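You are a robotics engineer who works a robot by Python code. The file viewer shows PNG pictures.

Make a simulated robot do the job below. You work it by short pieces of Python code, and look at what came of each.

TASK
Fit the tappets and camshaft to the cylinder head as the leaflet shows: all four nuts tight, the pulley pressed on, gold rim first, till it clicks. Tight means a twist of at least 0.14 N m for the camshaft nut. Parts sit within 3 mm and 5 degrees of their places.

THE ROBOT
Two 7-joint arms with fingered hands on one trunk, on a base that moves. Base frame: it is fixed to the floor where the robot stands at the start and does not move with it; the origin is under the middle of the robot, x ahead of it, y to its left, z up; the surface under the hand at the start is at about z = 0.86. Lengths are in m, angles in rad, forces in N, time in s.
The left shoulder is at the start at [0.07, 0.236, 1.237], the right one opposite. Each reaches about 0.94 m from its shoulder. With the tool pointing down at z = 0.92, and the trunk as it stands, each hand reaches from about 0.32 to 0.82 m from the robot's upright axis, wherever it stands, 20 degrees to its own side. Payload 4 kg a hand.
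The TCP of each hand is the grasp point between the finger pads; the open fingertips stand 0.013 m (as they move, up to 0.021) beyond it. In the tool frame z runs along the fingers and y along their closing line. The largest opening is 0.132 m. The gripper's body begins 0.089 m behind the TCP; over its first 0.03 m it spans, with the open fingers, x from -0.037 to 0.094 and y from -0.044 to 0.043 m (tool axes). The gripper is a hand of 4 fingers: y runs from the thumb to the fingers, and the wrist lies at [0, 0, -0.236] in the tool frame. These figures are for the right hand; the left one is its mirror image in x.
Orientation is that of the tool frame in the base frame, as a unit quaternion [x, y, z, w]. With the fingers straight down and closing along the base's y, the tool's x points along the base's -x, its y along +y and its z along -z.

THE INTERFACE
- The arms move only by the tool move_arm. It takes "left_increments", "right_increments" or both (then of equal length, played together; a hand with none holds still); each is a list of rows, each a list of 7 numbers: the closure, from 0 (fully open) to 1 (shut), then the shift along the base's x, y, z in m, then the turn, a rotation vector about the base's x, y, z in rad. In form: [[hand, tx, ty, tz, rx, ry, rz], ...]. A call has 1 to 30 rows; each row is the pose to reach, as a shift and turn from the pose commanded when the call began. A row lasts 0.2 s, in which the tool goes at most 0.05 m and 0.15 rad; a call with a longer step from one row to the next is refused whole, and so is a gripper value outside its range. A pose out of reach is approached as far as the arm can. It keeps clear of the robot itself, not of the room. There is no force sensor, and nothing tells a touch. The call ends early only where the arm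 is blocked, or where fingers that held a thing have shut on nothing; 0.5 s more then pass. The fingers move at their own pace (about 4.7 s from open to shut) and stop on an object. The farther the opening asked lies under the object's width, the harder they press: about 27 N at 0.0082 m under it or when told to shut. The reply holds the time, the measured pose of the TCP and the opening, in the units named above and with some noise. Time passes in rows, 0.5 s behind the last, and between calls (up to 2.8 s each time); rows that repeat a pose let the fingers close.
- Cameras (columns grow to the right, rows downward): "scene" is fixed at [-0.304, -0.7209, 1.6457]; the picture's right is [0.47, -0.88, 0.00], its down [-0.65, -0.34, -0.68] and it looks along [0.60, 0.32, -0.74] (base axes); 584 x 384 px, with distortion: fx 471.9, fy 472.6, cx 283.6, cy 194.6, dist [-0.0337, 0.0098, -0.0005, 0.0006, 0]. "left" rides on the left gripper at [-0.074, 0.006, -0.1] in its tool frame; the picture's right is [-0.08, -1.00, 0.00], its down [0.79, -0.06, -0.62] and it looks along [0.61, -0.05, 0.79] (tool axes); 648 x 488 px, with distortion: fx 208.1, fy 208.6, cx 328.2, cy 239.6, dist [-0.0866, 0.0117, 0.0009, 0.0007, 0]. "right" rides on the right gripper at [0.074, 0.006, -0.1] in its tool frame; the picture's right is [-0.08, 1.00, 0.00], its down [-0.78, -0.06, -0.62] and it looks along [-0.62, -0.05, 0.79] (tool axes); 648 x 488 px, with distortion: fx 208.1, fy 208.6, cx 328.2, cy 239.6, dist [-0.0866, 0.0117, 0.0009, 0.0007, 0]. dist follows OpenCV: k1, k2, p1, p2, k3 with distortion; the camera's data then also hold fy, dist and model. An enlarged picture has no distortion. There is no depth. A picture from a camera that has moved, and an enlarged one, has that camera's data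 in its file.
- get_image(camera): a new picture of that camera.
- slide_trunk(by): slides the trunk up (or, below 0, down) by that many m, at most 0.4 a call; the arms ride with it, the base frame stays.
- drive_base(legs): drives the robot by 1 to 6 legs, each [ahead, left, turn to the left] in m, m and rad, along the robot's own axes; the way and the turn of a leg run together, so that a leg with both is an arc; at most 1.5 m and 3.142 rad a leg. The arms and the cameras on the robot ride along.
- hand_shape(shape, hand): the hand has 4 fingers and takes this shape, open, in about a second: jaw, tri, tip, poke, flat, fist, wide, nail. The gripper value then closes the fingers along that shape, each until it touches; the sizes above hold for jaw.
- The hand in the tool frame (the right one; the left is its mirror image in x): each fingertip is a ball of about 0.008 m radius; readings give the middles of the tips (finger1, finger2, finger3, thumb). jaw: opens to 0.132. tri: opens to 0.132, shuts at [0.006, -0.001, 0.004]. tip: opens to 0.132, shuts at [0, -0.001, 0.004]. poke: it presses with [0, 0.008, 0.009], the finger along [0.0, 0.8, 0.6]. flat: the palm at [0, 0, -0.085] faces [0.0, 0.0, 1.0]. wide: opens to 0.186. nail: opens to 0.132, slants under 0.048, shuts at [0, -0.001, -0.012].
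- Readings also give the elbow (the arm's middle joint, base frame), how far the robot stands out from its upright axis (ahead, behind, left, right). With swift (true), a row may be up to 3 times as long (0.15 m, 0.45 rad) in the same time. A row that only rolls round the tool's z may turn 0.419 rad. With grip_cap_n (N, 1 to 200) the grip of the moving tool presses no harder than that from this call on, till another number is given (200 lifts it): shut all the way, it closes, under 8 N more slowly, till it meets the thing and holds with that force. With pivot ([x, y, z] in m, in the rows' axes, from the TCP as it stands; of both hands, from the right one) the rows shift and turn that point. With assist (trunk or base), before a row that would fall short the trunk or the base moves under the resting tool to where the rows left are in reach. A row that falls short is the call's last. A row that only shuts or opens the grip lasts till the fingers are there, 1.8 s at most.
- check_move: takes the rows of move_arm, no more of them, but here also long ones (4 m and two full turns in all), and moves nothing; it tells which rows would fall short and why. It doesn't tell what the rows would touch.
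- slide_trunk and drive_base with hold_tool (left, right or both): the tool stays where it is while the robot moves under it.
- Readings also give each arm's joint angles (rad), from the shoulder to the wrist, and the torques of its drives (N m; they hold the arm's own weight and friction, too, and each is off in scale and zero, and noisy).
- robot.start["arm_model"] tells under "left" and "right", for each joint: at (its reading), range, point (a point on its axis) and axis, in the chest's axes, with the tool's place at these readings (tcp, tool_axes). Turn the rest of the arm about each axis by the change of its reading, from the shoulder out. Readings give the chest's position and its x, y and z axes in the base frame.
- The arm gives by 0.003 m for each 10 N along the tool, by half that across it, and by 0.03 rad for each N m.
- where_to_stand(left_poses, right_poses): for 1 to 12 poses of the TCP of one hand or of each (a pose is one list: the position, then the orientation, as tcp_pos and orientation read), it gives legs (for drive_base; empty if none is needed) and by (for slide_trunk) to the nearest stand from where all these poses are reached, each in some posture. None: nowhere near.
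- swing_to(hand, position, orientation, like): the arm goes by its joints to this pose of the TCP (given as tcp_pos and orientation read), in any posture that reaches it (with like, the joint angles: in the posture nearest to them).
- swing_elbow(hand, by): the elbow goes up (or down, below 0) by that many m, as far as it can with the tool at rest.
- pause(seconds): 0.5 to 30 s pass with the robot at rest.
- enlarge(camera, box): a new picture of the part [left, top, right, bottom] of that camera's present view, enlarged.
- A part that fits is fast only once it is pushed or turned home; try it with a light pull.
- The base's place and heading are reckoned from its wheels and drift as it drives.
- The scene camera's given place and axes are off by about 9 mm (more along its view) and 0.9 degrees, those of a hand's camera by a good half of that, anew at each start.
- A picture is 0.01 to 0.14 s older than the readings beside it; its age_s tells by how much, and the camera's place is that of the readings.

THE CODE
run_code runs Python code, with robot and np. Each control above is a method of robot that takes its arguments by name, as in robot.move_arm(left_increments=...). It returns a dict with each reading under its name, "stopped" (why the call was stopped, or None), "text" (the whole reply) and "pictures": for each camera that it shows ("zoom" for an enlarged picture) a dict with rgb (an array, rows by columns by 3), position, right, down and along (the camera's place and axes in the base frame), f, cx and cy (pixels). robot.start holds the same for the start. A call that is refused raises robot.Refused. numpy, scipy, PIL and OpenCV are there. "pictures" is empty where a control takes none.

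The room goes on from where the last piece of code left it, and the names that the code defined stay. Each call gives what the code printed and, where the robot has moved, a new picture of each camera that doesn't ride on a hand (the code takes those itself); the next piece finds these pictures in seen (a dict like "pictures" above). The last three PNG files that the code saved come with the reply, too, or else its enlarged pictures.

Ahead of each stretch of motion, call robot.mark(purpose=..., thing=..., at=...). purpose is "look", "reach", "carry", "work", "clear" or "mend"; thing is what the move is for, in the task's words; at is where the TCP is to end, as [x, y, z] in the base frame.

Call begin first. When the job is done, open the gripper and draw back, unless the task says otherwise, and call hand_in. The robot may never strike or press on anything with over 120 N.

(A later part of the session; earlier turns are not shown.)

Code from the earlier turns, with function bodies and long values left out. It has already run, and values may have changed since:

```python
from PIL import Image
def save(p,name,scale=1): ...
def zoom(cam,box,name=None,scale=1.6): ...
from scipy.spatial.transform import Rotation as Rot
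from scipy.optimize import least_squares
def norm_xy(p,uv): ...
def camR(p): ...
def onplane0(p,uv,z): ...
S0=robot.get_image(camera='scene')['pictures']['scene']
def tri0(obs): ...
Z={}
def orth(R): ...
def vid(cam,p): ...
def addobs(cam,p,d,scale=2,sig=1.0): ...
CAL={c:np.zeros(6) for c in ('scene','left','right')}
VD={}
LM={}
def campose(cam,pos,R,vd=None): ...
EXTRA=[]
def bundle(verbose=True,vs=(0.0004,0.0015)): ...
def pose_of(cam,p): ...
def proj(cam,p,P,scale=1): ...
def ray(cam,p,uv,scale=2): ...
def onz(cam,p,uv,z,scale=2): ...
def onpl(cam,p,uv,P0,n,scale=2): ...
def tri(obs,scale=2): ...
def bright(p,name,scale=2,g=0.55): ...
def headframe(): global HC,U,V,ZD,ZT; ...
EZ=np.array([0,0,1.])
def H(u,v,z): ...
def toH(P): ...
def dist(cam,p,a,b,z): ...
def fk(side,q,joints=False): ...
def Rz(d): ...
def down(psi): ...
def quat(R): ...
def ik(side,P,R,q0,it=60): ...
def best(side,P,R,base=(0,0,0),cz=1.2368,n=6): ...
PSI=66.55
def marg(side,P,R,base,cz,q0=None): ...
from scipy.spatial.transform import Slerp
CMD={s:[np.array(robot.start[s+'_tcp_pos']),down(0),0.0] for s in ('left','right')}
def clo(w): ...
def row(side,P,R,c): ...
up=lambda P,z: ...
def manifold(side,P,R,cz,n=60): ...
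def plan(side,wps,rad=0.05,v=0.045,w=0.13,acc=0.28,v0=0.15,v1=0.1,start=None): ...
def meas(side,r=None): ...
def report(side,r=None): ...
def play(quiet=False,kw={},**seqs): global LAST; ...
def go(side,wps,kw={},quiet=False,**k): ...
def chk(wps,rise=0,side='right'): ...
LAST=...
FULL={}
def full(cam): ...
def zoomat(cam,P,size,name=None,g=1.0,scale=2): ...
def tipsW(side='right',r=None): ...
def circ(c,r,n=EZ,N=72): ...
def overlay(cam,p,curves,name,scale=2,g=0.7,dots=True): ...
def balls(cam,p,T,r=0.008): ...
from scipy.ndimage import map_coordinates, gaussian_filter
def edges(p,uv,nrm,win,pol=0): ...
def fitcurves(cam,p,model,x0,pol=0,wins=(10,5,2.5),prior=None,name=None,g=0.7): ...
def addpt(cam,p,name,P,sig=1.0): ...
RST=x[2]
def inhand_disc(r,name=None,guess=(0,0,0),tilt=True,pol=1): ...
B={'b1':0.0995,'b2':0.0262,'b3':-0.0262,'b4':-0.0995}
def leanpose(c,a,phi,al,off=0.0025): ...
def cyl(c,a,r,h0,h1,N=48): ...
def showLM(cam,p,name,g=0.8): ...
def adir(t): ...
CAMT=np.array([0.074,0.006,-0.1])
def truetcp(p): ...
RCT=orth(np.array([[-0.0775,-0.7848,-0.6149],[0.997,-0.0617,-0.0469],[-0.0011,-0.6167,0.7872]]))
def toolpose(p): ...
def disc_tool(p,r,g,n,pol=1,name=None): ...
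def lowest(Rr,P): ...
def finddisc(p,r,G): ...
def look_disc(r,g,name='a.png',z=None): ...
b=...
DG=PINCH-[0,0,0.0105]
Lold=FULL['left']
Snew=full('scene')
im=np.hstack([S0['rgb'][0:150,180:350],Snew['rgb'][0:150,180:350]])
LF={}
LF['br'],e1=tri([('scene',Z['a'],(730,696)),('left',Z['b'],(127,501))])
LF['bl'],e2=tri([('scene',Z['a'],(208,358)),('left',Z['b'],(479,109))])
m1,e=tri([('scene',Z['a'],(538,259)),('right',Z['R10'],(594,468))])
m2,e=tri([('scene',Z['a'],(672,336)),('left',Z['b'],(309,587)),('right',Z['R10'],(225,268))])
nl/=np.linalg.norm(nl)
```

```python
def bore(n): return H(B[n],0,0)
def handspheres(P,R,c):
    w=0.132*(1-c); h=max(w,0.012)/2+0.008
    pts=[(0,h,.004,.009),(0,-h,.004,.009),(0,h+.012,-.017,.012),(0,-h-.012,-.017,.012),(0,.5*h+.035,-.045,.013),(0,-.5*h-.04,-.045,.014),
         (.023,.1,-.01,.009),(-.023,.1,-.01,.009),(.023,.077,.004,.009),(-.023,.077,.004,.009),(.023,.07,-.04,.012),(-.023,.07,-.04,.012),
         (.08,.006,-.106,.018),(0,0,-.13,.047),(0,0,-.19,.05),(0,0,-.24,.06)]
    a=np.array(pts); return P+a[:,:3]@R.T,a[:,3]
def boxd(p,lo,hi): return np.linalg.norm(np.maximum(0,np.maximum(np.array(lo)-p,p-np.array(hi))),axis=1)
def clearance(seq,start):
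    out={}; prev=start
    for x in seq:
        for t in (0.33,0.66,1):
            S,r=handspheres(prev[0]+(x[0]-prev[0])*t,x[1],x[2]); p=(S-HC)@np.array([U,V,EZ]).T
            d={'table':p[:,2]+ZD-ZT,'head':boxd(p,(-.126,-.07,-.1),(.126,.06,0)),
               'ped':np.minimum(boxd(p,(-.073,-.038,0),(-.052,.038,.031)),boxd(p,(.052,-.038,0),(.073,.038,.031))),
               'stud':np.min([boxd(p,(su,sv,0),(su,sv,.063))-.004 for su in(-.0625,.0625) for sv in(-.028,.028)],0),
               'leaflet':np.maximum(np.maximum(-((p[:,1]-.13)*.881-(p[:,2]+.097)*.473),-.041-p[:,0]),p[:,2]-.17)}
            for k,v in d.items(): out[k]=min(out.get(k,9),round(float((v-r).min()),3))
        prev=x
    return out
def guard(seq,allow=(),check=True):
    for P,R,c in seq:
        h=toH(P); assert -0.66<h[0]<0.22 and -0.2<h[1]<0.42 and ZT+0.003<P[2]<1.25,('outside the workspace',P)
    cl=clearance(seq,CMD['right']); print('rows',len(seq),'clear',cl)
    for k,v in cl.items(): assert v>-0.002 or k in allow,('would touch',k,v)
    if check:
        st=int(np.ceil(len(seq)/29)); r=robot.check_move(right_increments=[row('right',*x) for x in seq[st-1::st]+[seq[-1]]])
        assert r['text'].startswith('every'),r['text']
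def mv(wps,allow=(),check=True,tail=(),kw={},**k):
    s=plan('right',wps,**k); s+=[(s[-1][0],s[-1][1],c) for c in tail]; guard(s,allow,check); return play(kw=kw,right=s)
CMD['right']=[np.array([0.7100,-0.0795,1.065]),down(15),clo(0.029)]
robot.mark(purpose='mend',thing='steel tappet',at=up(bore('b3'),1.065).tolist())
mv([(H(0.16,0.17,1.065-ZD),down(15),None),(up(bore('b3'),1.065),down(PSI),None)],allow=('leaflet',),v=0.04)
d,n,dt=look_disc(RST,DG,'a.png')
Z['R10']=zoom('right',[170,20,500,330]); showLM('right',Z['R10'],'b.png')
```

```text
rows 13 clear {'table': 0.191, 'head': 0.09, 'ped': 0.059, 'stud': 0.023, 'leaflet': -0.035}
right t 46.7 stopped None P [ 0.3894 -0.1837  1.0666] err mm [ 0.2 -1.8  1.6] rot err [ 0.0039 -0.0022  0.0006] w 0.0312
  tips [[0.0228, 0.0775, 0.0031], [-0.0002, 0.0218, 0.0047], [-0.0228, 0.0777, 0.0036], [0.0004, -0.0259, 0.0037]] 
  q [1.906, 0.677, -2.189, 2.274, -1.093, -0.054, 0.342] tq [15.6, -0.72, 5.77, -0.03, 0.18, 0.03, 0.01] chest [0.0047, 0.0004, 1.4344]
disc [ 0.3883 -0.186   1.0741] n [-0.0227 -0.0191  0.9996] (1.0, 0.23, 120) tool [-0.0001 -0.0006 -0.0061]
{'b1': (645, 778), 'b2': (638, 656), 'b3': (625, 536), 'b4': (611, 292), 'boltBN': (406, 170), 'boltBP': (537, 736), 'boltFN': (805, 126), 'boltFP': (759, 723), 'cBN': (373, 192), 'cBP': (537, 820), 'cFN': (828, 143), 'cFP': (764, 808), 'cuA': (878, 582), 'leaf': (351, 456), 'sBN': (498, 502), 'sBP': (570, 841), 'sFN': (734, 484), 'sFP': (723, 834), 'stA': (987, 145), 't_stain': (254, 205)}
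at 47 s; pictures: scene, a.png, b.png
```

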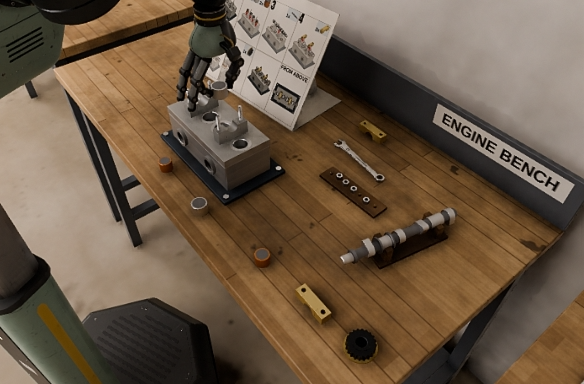

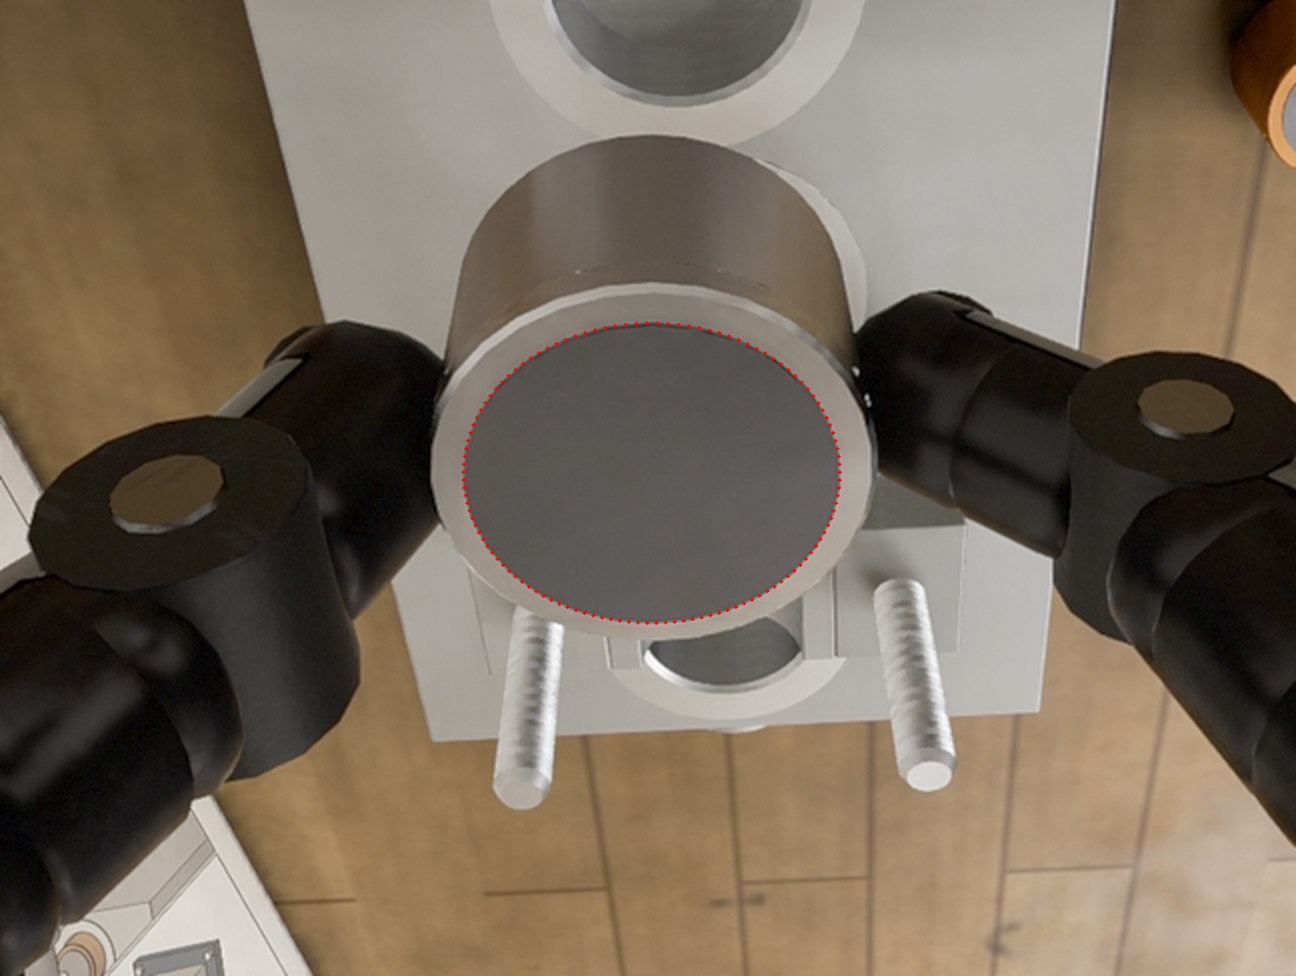

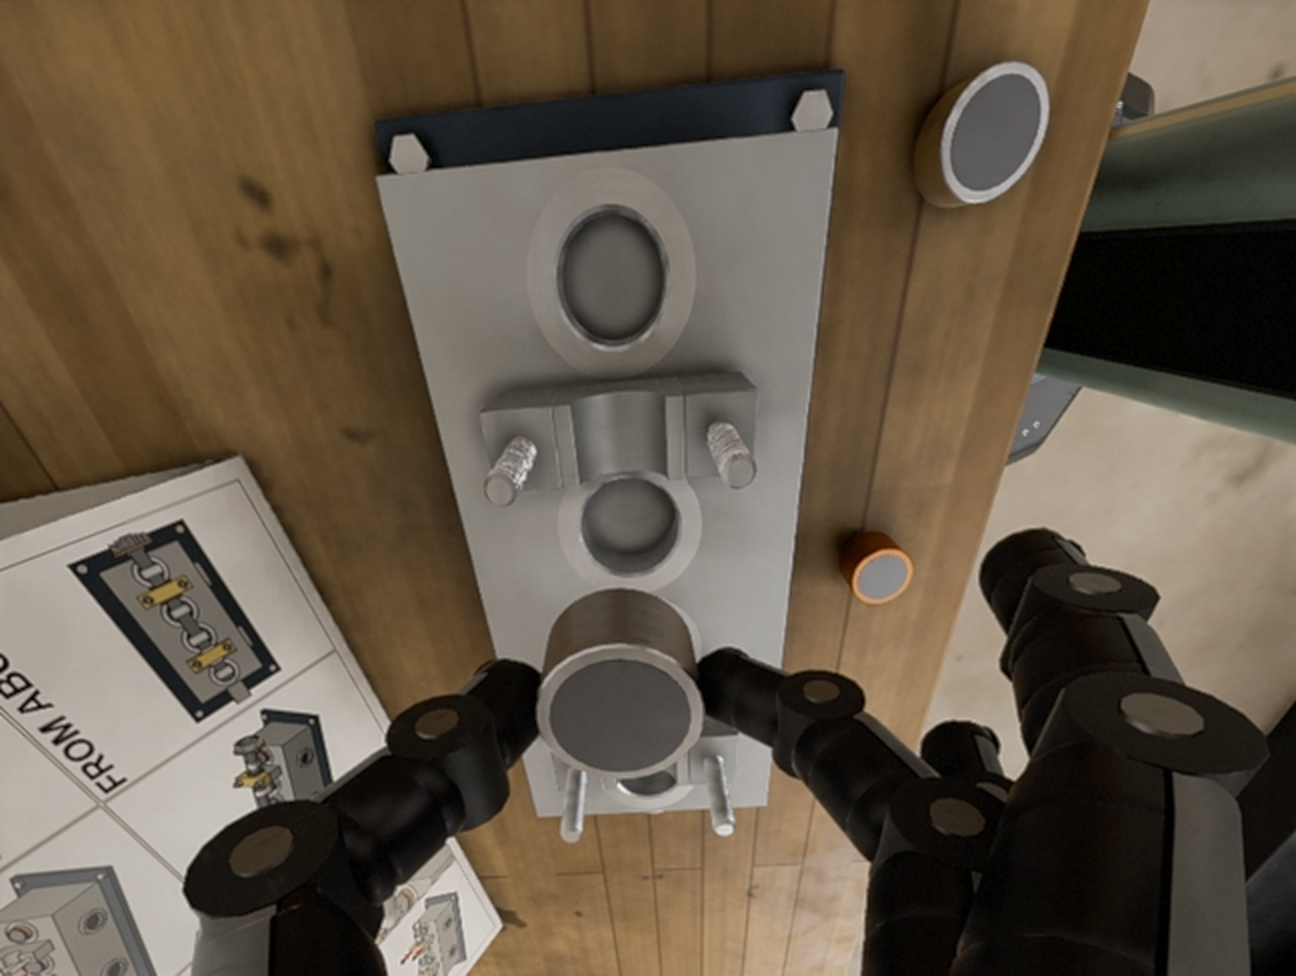

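```python
def locate(cam,p,d,scale=2,store=True):
    """solve this view's pose offset from picked landmarks"""
    k=vid(cam,p); names=list(d); uv=np.array([d[n] for n in names],float); P=np.array([LM[n] for n in names])
    def f(x):
        VD[k]=x; return np.r_[(proj(cam,p,P,scale)-uv).ravel()/scale/0.5,x/np.array([.005]*3+[.004]*3)]
    s=least_squares(f,np.zeros(6),x_scale=1e-3); r=f(s.x); print(cam,'view offset',s.x,'rms px',r[:-6].std()*.5); return s.x
pk=dict(cBN=(376,176),cFN=(837,128),cBP=(538,817),cFP=(767,805),boltBN=(409,153),boltFN=(812,110),stA=(995,134),cuA=(882,575),sBN=(500,490),sFN=(738,472),sBP=(571,836),sFP=(725,829),t_stain=(255,191))
locate('right',Z['R10'],pk)
full('left'); Z['L5']=zoom('left',[245,222,385,350]); showLM('left',Z['L5'],'a.png'); print(Z['L4']['position'],Z['L5']['position'],Z['L4']['along'],Z['L5']['along'])
full('scene'); Z['b']=zoomat('scene',d,0.04)
xs,q=fitcurves('scene',Z['b'],lambda x:[circ([x[0],x[1],d[2]],RST)],d[:2]+0.004*U[:2],pol=0,wins=(8,4,2),name='b.png'); print(xs,q,d)
print(LAST['robot x, y, heading'])
```

```text
right view offset [ 0.0016  0.0015 -0.0004  0.0026 -0.005   0.0036] rms px 0.672081537578164
{'b1': (838, 496), 'b2': (719, 626), 'b3': (652, 710), 'b4': (560, 808), 'boltBN': (705, 699), 'boltBP': (1083, 283), 'boltFN': (378, 603), 'boltFP': (678, 117), 'cBN': (683, 879), 'cBP': (1065, 505), 'cFN': (378, 802), 'cFP': (687, 370), 'capA1': (147, 906), 'capA2': (117, 951), 'capB1': (1213, 867), 'capB2': (1140, 916), 'cuA': (387, 295), 'cuB': (169, 812), 'leaf': (951, 598), 'nut1': (778, 865), 'nut2': (749, 885), 'nut3': (723, 907), 'nut4': (683, 939), 'ring': (858, 927), 'sBP': (870, 807), 'sFN': (501, 948), 'sFP': (680, 754), 'stA': (226, 567), 'stB': (514, 882), 't_1': (941, 942), 't_2': (1005, 957), 't_3':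 (67, 718), 't_4': (1074, 975), 't_stain': (848, 704), 't_5': (339, 787), 't_6': (419, 807), 't_7': (248, 764)}
[0.3939 0.2862 1.2414] [0.3948 0.2866 1.2405] [ 0.0458 -0.6155 -0.7867] [ 0.045  -0.6159 -0.7865]
[ 0.3917 -0.1834] (0.85, 0.39, 72) [ 0.3883 -0.186   1.0741]
[-0.0021, 0.0011, 0.001]
at 47 s; pictures: a.png, b.png
```

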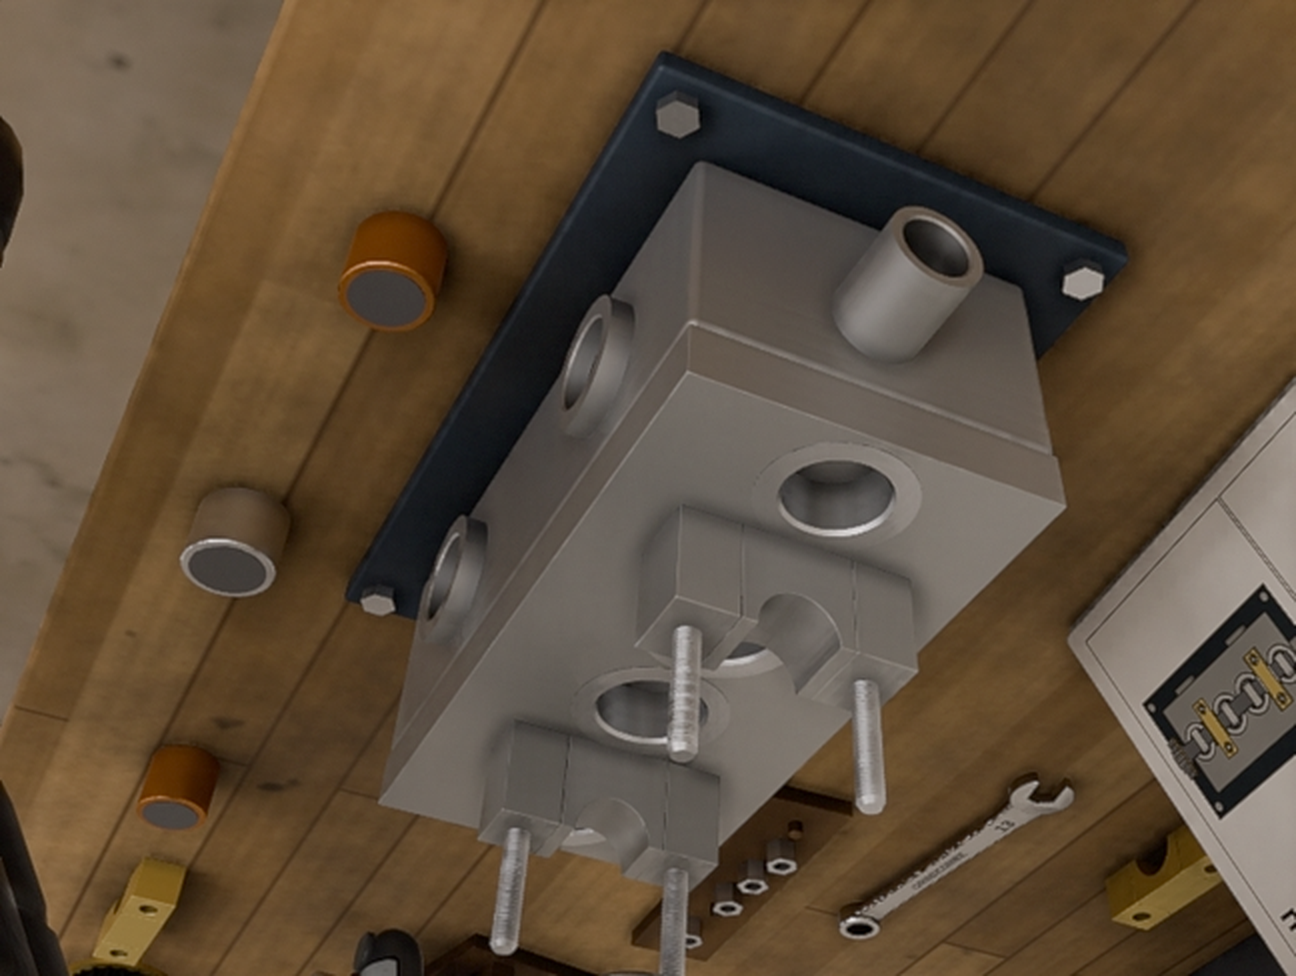

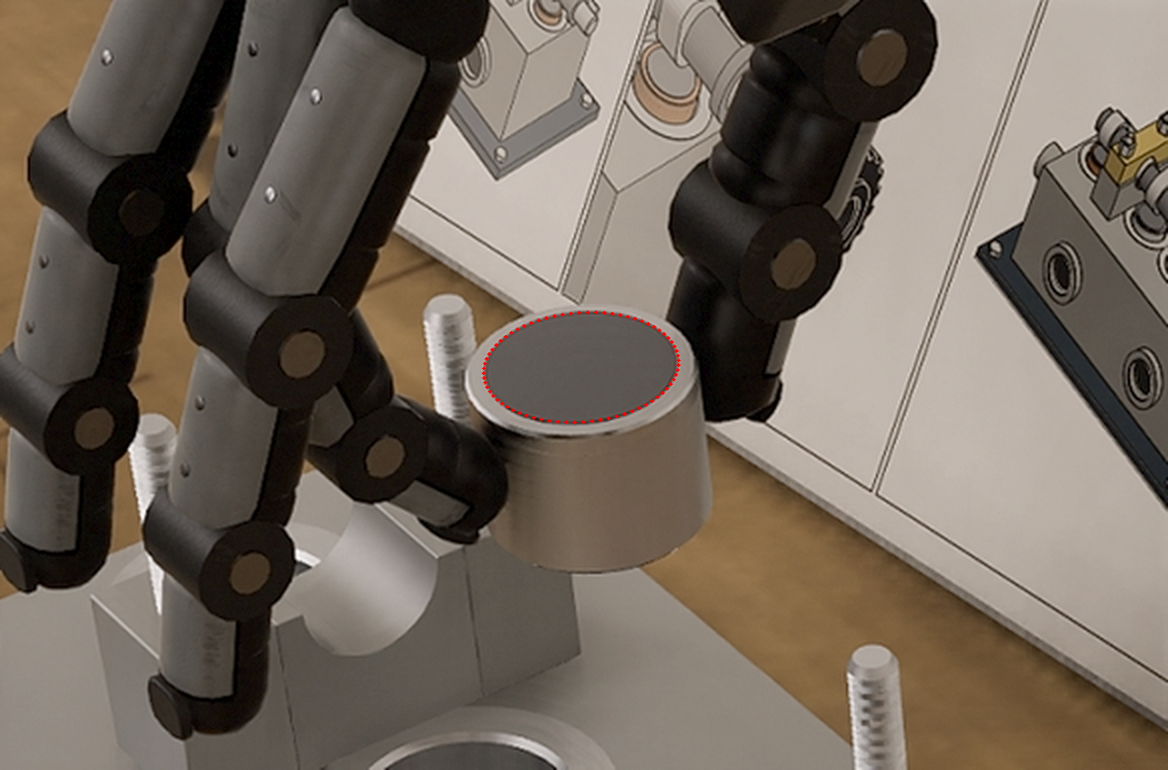

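```python
addobs('right',Z['R10'],pk); addobs('right',Z['a'],dict(cBP=(432,741),cFP=(1039,711),sBP=(521,793),sFP=(929,775)),sig=1.5)
VS=(0.001,0.0025)
bundle(['b1','b2','b3','b4','t_1'],VS); headframe(); PSI=np.degrees(np.arctan2(U[1],U[0])); print(HC,PSI,VD[vid('right',Z['R10'])])
for n_ in ['cFP','cFN','cBN','cBP','sFP','sBP','sFN','sBN']: print(n_,toH(LM[n_]))
full('right'); Z['b']=zoomat('right',H(-0.06,0,0),0.075)
for nm,ro,ri in (('b3',0.0263,0.018),('b4',0.0243,0.016)):
    for r_,z_ in ((ro,0),(ri+.0015,0),(ri,-.0015)):
        x,q=fitcurves('right',Z['b'],lambda x:[circ(H(x[0],x[1],z_),x[2])],[B[nm],0,r_],wins=(3,2,1.5)); print(nm,x,q)
bright(Z['b'],'a.png',g=1.2)
d,n,dt=look_disc(RST,DG,None,z=Z['a']); print(toH(d))
```

```text
rms 0.41737022678201935
scene [-0.0026 -0.0059  0.0183  0.0131 -0.0071 -0.0049] sd [0.0023 0.0032 0.0024 0.0022 0.0023 0.0019]
left [-0.0018  0.0026  0.0044 -0.0037 -0.0085  0.0014] sd [0.0013 0.0019 0.0024 0.0023 0.0023 0.0025]
right [-0.0001 -0.0013  0.0012  0.0091 -0.0021 -0.0029] sd [0.0009 0.002  0.0019 0.0021 0.0023 0.0022]
b1 [ 0.4394 -0.0681  0.9604] [0.0009 0.001  0.0029]
b2 [ 0.4089 -0.1343  0.9605] [0.0011 0.0011 0.0029]
b3 [ 0.3895 -0.1831  0.9605] [0.0008 0.0009 0.0029]
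b4 [ 0.3588 -0.2491  0.9605] [0.0008 0.001  0.0029]
t_1 [ 0.5503 -0.5652  0.8599] [0.001  0.0015 0.003 ]
[ 0.3993 -0.1586  0.9605] 66.56405892932143 [ 0.0008  0.001  -0.0003  0.0011 -0.0021  0.0021]
cFP [ 0.1256 -0.0601  0.    ]
cFN [-0.1255 -0.0599 -0.    ]
cBN [-0.1256  0.0599  0.    ]
cBP [ 0.1255  0.0601 -0.    ]
sFP [ 0.0623 -0.0281  0.0675]
sBP [0.0622 0.0283 0.0674]
sFN [-0.0627 -0.028   0.0675]
sBN [-0.0629  0.0278  0.0675]
b3 [-0.0258  0.      0.0262] (0.96, 0.24, 49)
b3 [-0.0258  0.      0.019 ] (0.94, 0.22, 64)
b3 [-0.0261 -0.0003  0.0182] (0.83, 0.5, 72)
b4 [-0.0985 -0.0001  0.0242] (1.0, 0.23, 55)
b4 [-0.0994  0.      0.0165] (0.85, 0.47, 62)
b4 [-0.0991 -0.0002  0.0164] (0.85, 0.46, 68)
disc [ 0.3901 -0.1848  1.0725] n [-0.0259 -0.0203  0.9995] (1.0, 0.22, 120) tool [-0.0005 -0.0014 -0.0046]
[-0.0277  0.002   0.112 ]
at 47 s; pictures: a.png
```

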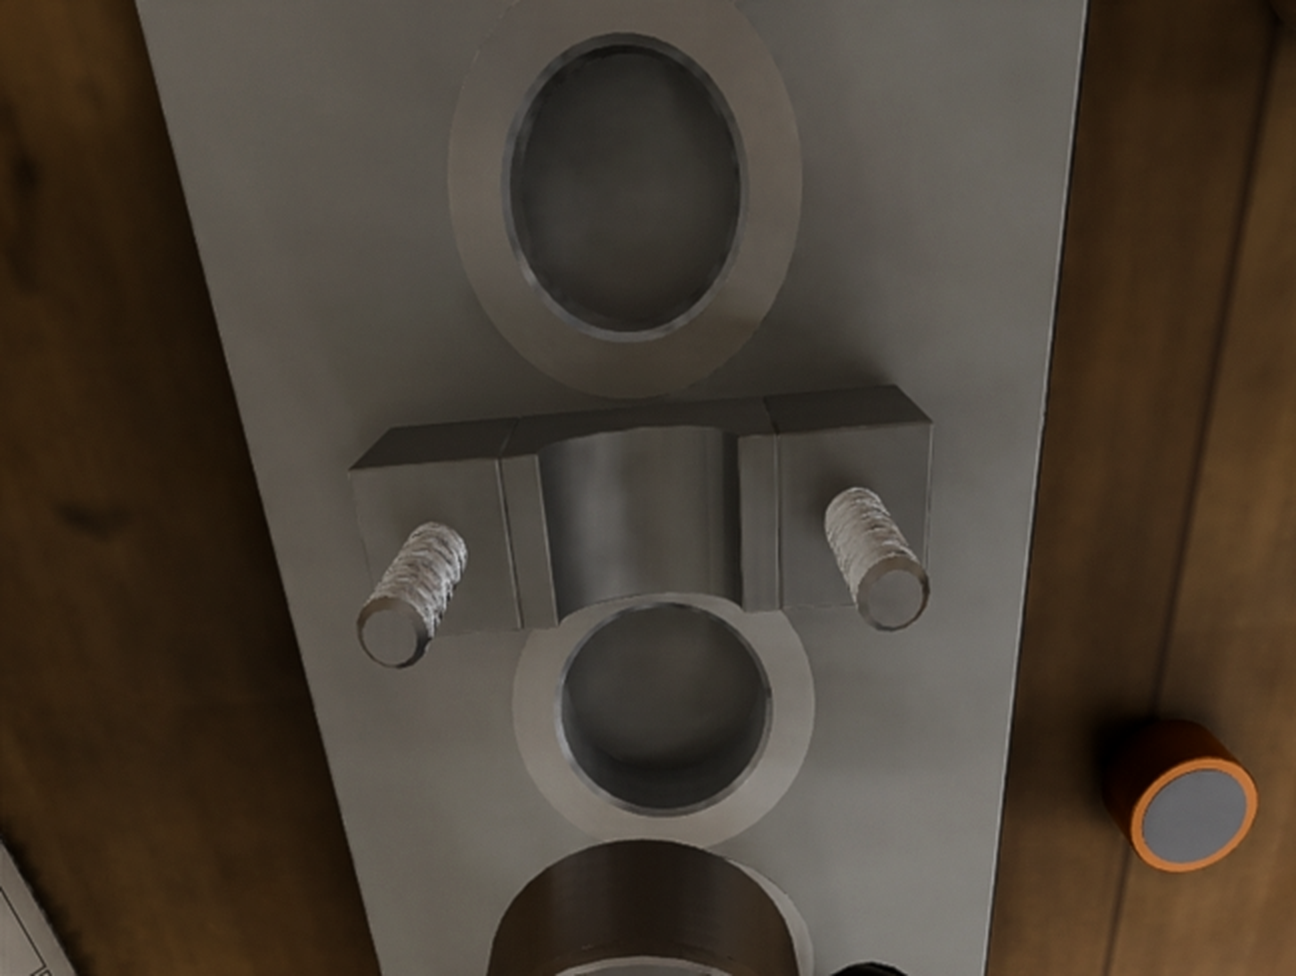

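```python
c_=CAL['right']; PC=Rot.from_rotvec(c_[3:]).as_matrix().T@(RCT.T@(np.array([-0.0008,-0.0013,0.0062])-CAMT)-c_[:3])
def pinch_tool():
    c_=CAL['right']; return CAMT+RCT@(c_[:3]+Rot.from_rotvec(c_[3:]).as_matrix()@PC)
EXTRA[:]=[lambda:(pinch_tool()-[0,-.001,.0042])/0.0006]
bundle(['t_1','stA','cuA','cuB'],VS); headframe(); PSI=np.degrees(np.arctan2(U[1],U[0])); PINCH=pinch_tool(); DG=PINCH-[0,0,0.0105]; print(HC,PINCH); ZTAP=LM['stA'][2]
B={'b1':0.0988,'b2':0.026,'b3':-0.026,'b4':-0.0988}
def seg(a,b,step=0.003):
    a=np.array(a);b=np.array(b); return np.linspace(a,b,max(4,int(np.linalg.norm(b-a)/step)))[1:-1]
def headmodel(ped=True,rings=True):
    c=[seg(H(-.1255,s*.06,0),H(.1255,s*.06,0),.004) for s in(-1,1)]+[seg(H(s*.1255,-.06,0),H(s*.1255,.06,0)) for s in(-1,1)]
    if rings: c+=[circ(H(B[n],0,0),0.0262 if n in('b2','b3') else 0.0242,N=48) for n in B]
    if ped:
        for su in(-.0625,.0625):
            for s in(-1,1):
                c+=[seg(H(su+e,s*.014,.0305),H(su+e,s*.038,.0305),.002) for e in(-.0105,.0105)]+[seg(H(su-.0105,s*.038,.0305),H(su+.0105,s*.038,.0305),.002)]
    return c
def autolocate(cam,p,curves,name=None,rng=0.004,rs=0.003):
    k=vid(cam,p); VD[k]=np.zeros(6); Hh,W=p['rgb'].shape[:2]
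    o,R=pose_of(cam,p); curves=[c for c in curves if ((c-o)@R[:,2]).min()>0.01]; Pts=np.vstack(curves)
    def nrm():
        n=np.vstack([np.gradient(proj(cam,p,c),axis=0)[:,::-1]*[1,-1] for c in curves]); return n/np.linalg.norm(n,axis=1)[:,None]
    n=nrm(); im=gaussian_filter(p['rgb'].astype(float).mean(2)**0.6,1.3); gy,gx=np.gradient(im); best=(-1,None)
    for dx in np.arange(-rng,rng+1e-6,0.0005):
        for dy in np.arange(-rng,rng+1e-6,0.0005):
            for dz in(-.002,-.001,0,.001,.002):
                uv=proj(cam,p,Pts-[dx,dy,dz]); g=np.abs(map_coordinates(gx,uv[:,::-1].T,order=1)*n[:,0]+map_coordinates(gy,uv[:,::-1].T,order=1)*n[:,1])
                sc=np.sum(g/(g+0.25))
                if sc>best[0]: best=(sc,[dx,dy,dz])
    x=np.r_[best[1],0,0,0]
    for win in(4,3,2):
        VD[k]=x; uv=proj(cam,p,Pts); e,m=edges(p,uv,n,win); ok=(m>0.25)&(uv[:,0]>3)&(uv[:,0]<W-3)&(uv[:,1]>3)&(uv[:,1]<Hh-3)
        def f(x):
            VD[k]=x; return np.r_[np.sum((proj(cam,p,Pts)-e)*n,1)[ok],np.tile(x/np.array([.003]*3+[rs]*3)/3,20)]
        x=least_squares(f,x,x_scale=1e-3,loss='cauchy',f_scale=0.7).x
    r=f(x)[:ok.sum()]; print(cam,'located',x,'n',ok.sum(),'inl',round(float(np.mean(np.abs(r)<1)),2))
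    if name: overlay(cam,p,curves,name,g=1)
    return x
d,n,dt=look_disc(RST,DG,None,z=Z['a'])
def tapbottom(d,n):
    nn=n+0.017*U; nn/=np.linalg.norm(nn); return d-0.0262*nn
dl=bore('b3')+[0,0,0.005]-tapbottom(d,n); print(dl)
robot.mark(purpose='carry',thing='steel tappet',at=up(bore('b3'),ZD+.014).tolist())
mv([(CMD['right'][0]+dl,None,None)],v=0.025,acc=0.2)
def overbore(nm,r):
    full('right'); z=zoom('right',[190,60,480,300]); Z['w']=z; autolocate('right',z,headmodel(),'b.png')
    d,n,dt=look_disc(r,DG,'a.png'); e=tapbottom(d,n)-bore(nm); print('bottom rel bore (u,v,z) mm',1000*toH(HC+e)); return e
e=overbore('b3',RST)
```

```text
rms 0.41873828198211444
scene [-0.0028 -0.0069  0.0173  0.0132 -0.0072 -0.005 ] sd [0.0023 0.0025 0.0022 0.0022 0.0022 0.0018]
left [-0.0021  0.0037  0.003  -0.0036 -0.0085  0.0012] sd [0.0012 0.0012 0.0015 0.0023 0.0023 0.0024]
right [ 0.0002 -0.0005 -0.0004  0.0089 -0.002  -0.003 ] sd [0.0005 0.0006 0.0005 0.0021 0.0023 0.0021]
cuA [ 0.2965 -0.0726  0.8872] [0.0009 0.0009 0.0011]
cuB [ 0.1719 -0.4102  0.8872] [0.0007 0.0008 0.0011]
stA [ 0.2244 -0.2219  0.8875] [0.0007 0.0007 0.001 ]
t_1 [ 0.5502 -0.5648  0.8617] [0.001  0.001  0.0011]
[ 0.3991 -0.1583  0.9623] [-0.0005 -0.001   0.0044]
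disc [ 0.3899 -0.1845  1.0742] n [-0.0259 -0.0204  0.9995] (1.0, 0.24, 120) tool [-0.0002 -0.0011 -0.0065]
[-0.0016  0.0023 -0.0808]
rows 7 clear {'table': 0.11, 'head': 0.009, 'ped': 0.017, 'stud': 0.022, 'leaflet': 0.135}
right t 48.4 stopped None P [ 0.3842 -0.1821  0.9853] err mm [-3.4 -2.5  1.1] rot err [ 0.0039 -0.0022  0.0006] w 0.0312
  tips [[0.0228, 0.0775, 0.0031], [-0.0002, 0.0218, 0.0047], [-0.0228, 0.0777, 0.0036], [0.0004, -0.0259, 0.0037]] 
  q [1.663, 0.644, -2.203, 2.147, -1.031, -0.239, 0.25] tq [16.69, 0.07, 5.73, 1.51, 0.18, -0.01, 0.03] chest [0.0052, 0.0011, 1.438]
right located [ 0.0005  0.0009 -0.0006 -0.0024  0.0002  0.0024] n 225 inl 0.73
disc [ 0.3855 -0.1815  0.9928] n [-0.0216 -0.0153  0.9996] (1.0, 0.22, 120) tool [-0.0001 -0.0011 -0.0066]
bottom rel bore (u,v,z) mm [-0.5803 -2.9456  4.398 ]
at 48 s; pictures: scene, b.png, a.png
```

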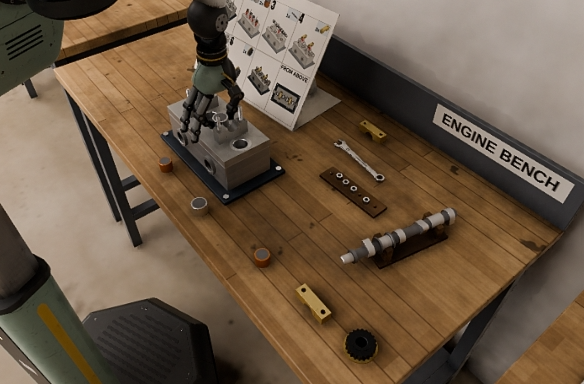

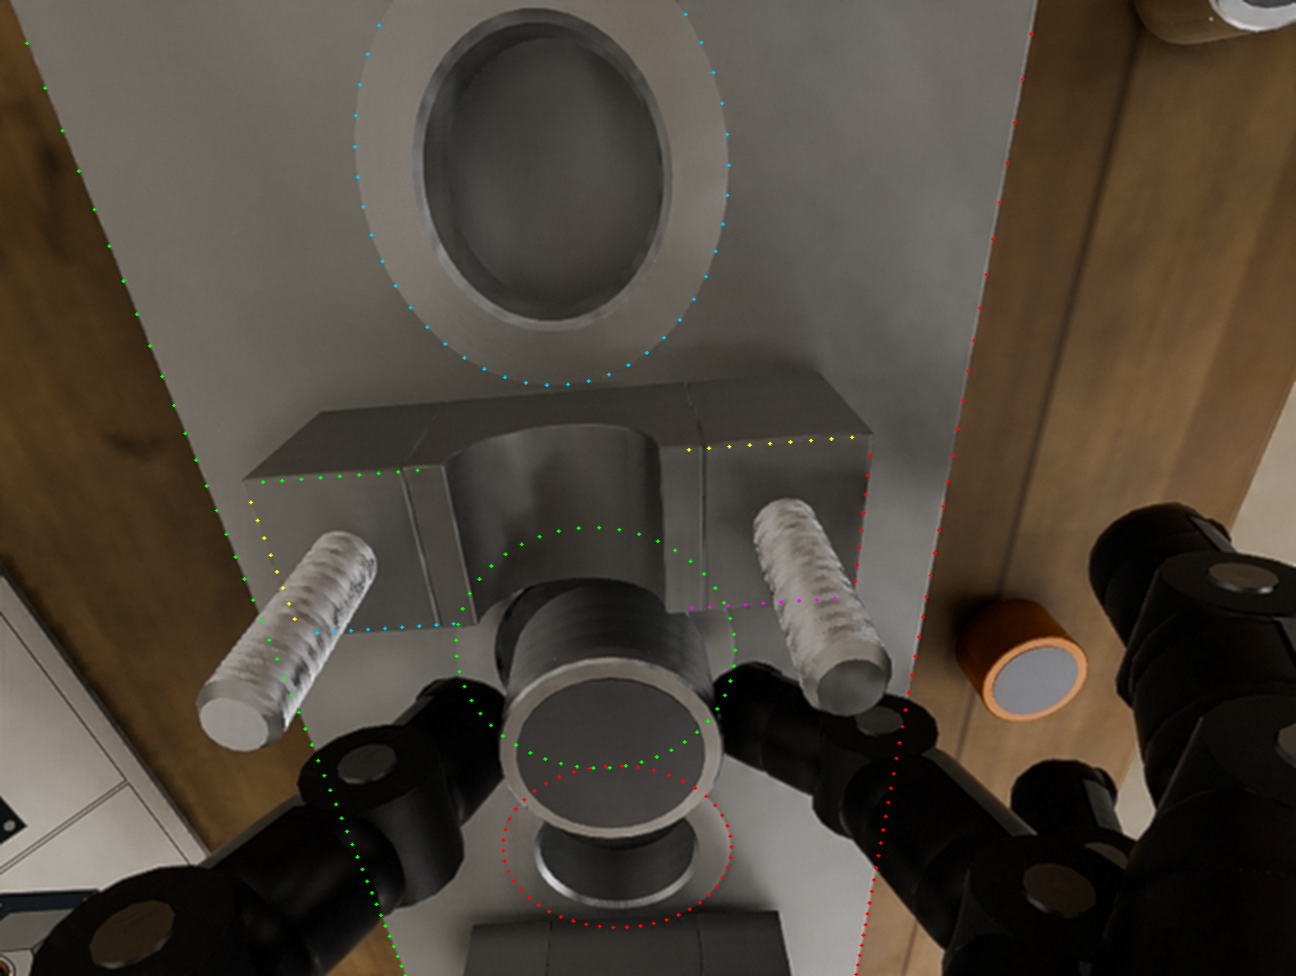

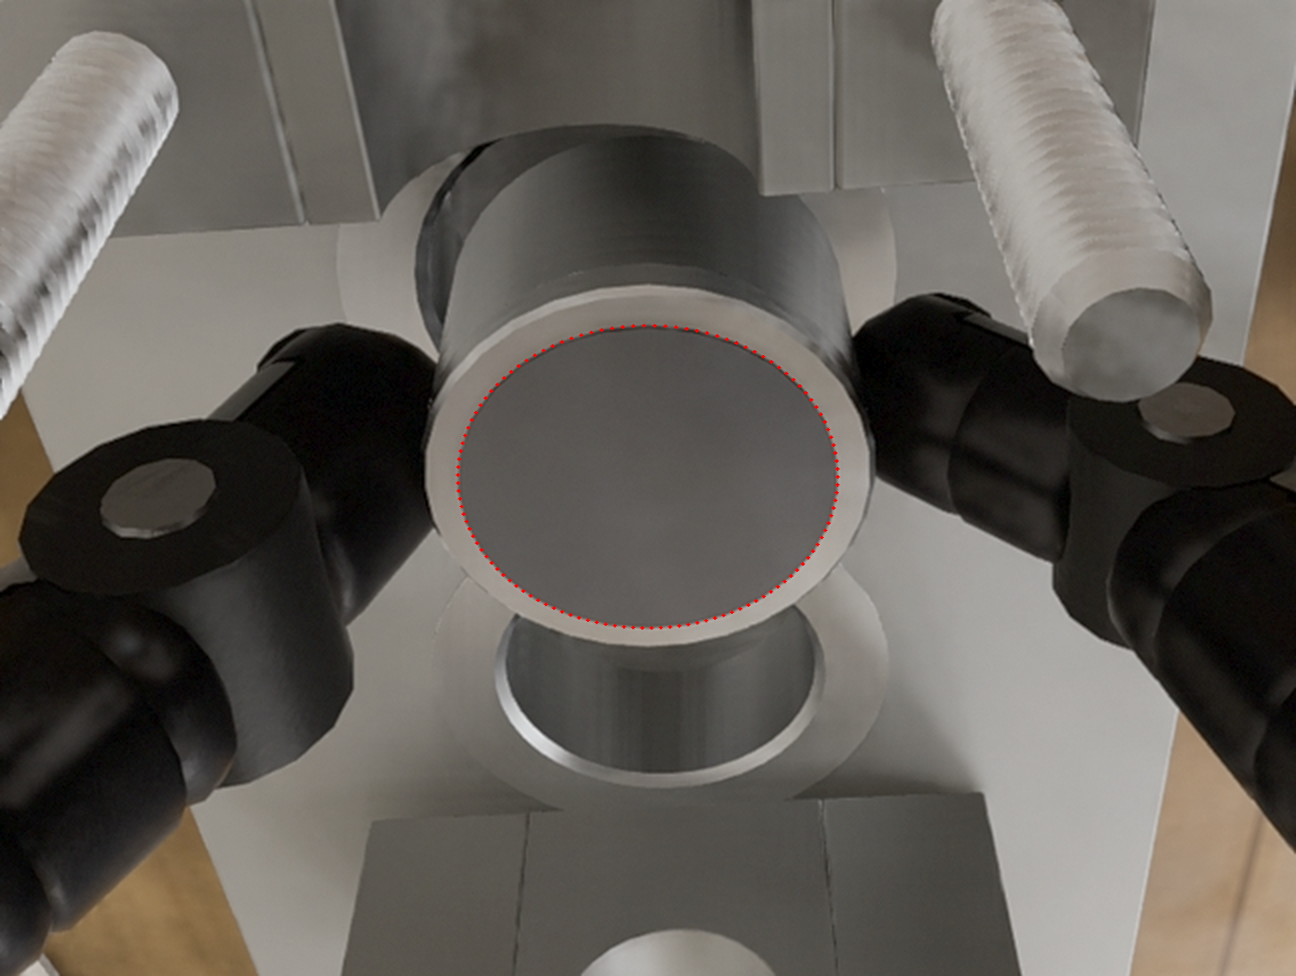

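```python
def nudge(dl,n=2,R=None,c=None,hold=0,kw={}):
    dl=np.array(dl,float); assert np.linalg.norm(dl)<0.04
    P0,R0_,c0=CMD['right']; R=R0_ if R is None else R; c=c0 if c is None else c; sl=Slerp([0,1],Rot.from_matrix([R0_,R]))
    s=[(P0+dl*(i+1)/n,sl((i+1)/n).as_matrix(),c) for i in range(n)]; return play(kw=kw,right=s+[s[-1]]*hold)
nudge([-e[0],-e[1],-0.0028],2)
e=overbore('b3',RST)
```

```text
right t 49.1 stopped None P [ 0.3878 -0.1826  0.9827] err mm [-2.7 -2.3  1.3] rot err [ 0.0055 -0.0012 -0.001 ] w 0.0312
  tips [[0.0228, 0.0775, 0.0031], [-0.0002, 0.0218, 0.0047], [-0.0228, 0.0777, 0.0036], [0.0004, -0.0259, 0.0037]] 
  q [1.656, 0.644, -2.204, 2.129, -1.025, -0.239, 0.234] tq [16.33, -0.54, 5.72, 1.31, 0.16, 0.1, -0.01] chest [0.0052, 0.0011, 1.438]
right located [ 0.001   0.0018 -0.0015 -0.0015  0.0001  0.0019] n 233 inl 0.66
disc [ 0.3891 -0.1821  0.9892] n [-0.0223 -0.0152  0.9996] (1.0, 0.23, 120) tool [-0.0001 -0.0011 -0.0065]
bottom rel bore (u,v,z) mm [0.3215 0.6126 0.733 ]
at 49 s; pictures: scene, b.png, a.png
```

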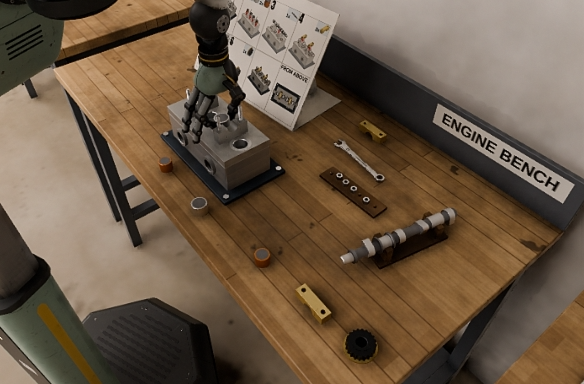

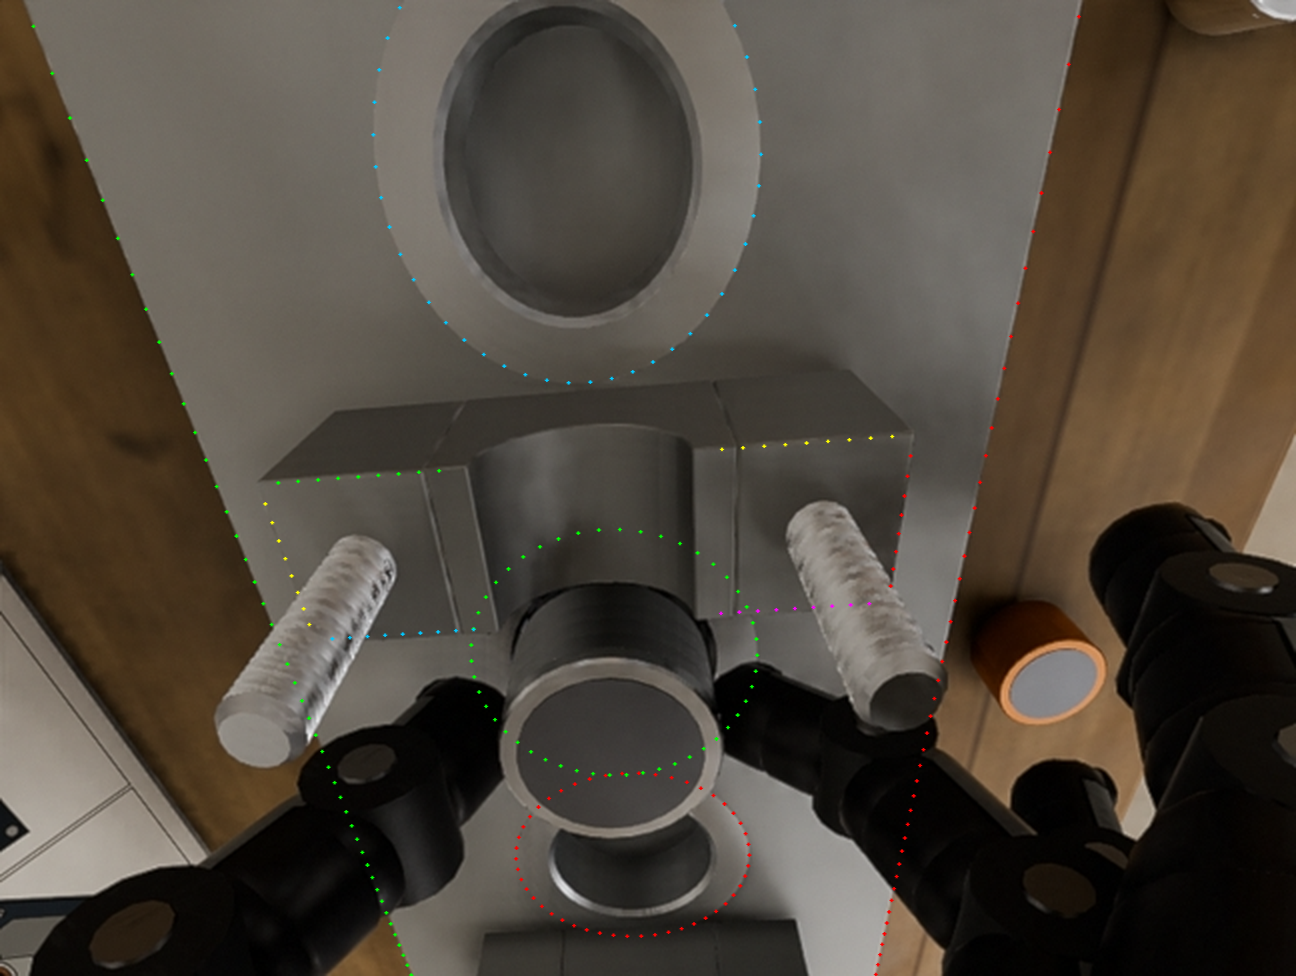

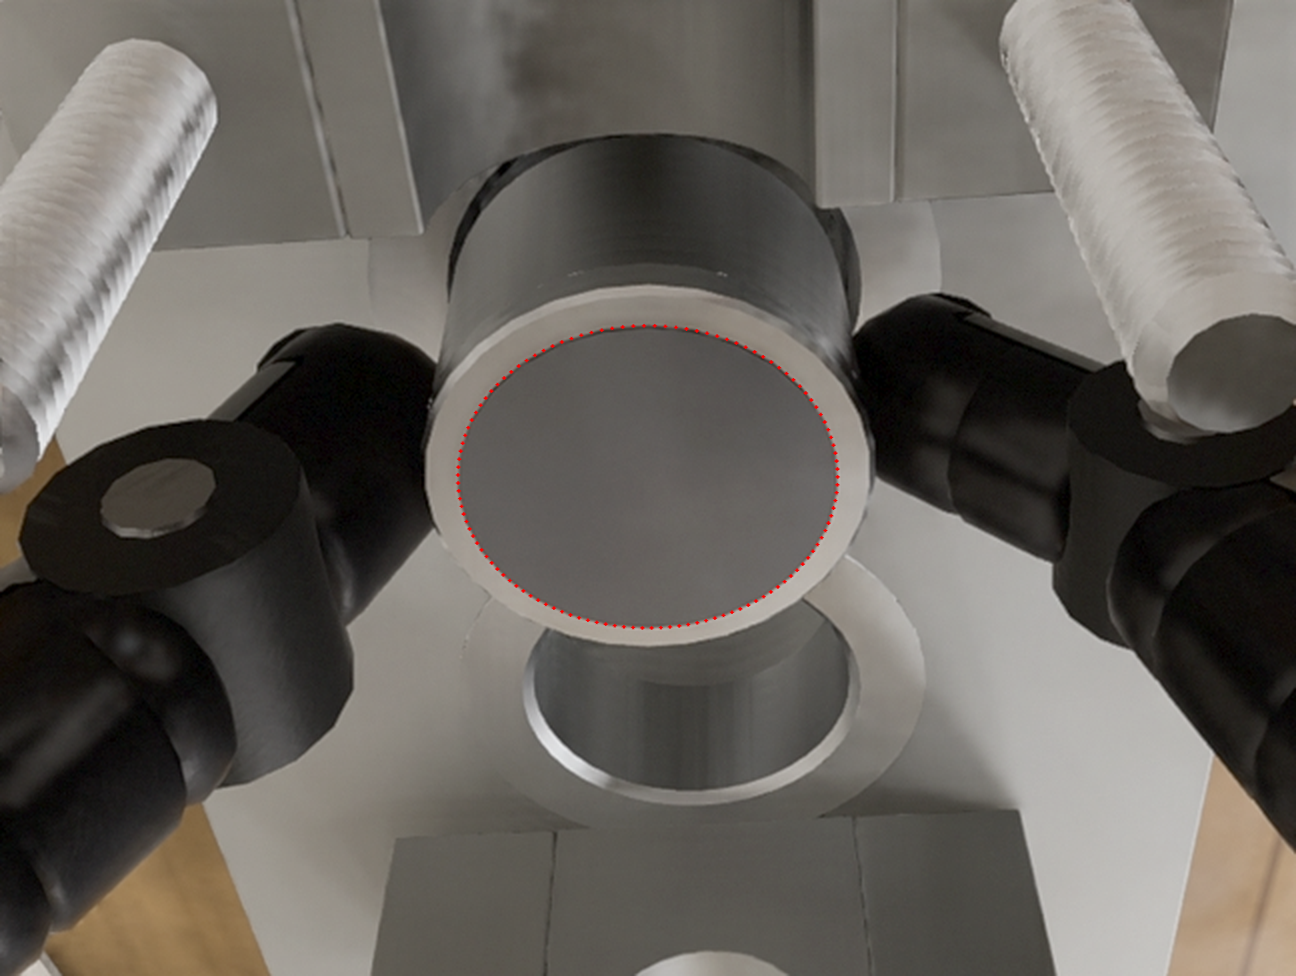

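```python
nudge([-e[0],-e[1],-e[2]-0.0055],3)
e=overbore('b3',RST)
if e[2]<-0.004:
    robot.mark(purpose='clear',thing='steel tappet',at=CMD['right'][0].tolist())
    nudge([0,0,0],1,c=clo(0.046))
    full('right'); z=zoom('right',[190,60,480,300]); autolocate('right',z,headmodel())
    P,R=toolpose(z); d,n,dt=look_disc(RST,R.T@(bore('b3')+[0,0,.005]-P),'c.png'); print(toH(d))
```

```text
right t 50.1 stopped None P [ 0.388  -0.1808  0.9775] err mm [-1.8 -0.5  2.3] rot err [ 0.0039 -0.0022 -0.001 ] w 0.0313
  tips [[0.0228, 0.0775, 0.0031], [-0.0002, 0.0218, 0.0047], [-0.0228, 0.0777, 0.0036], [0.0003, -0.0252, 0.003]] 
  q [1.642, 0.641, -2.208, 2.119, -1.016, -0.248, 0.229] tq [15.98, 0.09, 5.3, 0.77, -0.1, 0.0, 0.01] chest [0.0048, 0.0015, 1.4381]
right located [-0.0006  0.002   0.0003 -0.0026  0.0009  0.0006] n 217 inl 0.66
disc [ 0.3892 -0.1807  0.9841] n [-0.0056  0.0385  0.9992] (1.0, 0.22, 120) tool [-0.0009 -0.0009 -0.0067]
bottom rel bore (u,v,z) mm [ 0.165   0.3393 -4.3024]
right t 51.6 stopped None P [ 0.39   -0.1831  0.9755] err mm [ 0.2 -2.8  0.3] rot err [ 0.0039 -0.0022 -0.001 ] w 0.0463
  tips [[0.0228, 0.1018, -0.0121], [-0.0003, 0.0307, 0.0045], [-0.0233, 0.1017, -0.0113], [0.0002, -0.0323, 0.0021]] 
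  q [1.641, 0.641, -2.208, 2.119, -1.016, -0.25, 0.227] tq [16.3, -0.03, 5.5, 1.29, 0.14, 0.08, 0.02] chest [0.005, 0.0011, 1.4381]
right located [ 0.0005  0.0017 -0.001  -0.0016  0.0008  0.0013] n 238 inl 0.73
disc [ 0.3891 -0.1819  0.9686] n [-0.0026 -0.0124  0.9999] (1.0, 0.23, 120) tool [-0.0006 -0.0014  0.008 ]
[-0.0257  0.0002  0.0063]
at 52 s; pictures: scene, b.png, a.png, c.png
```

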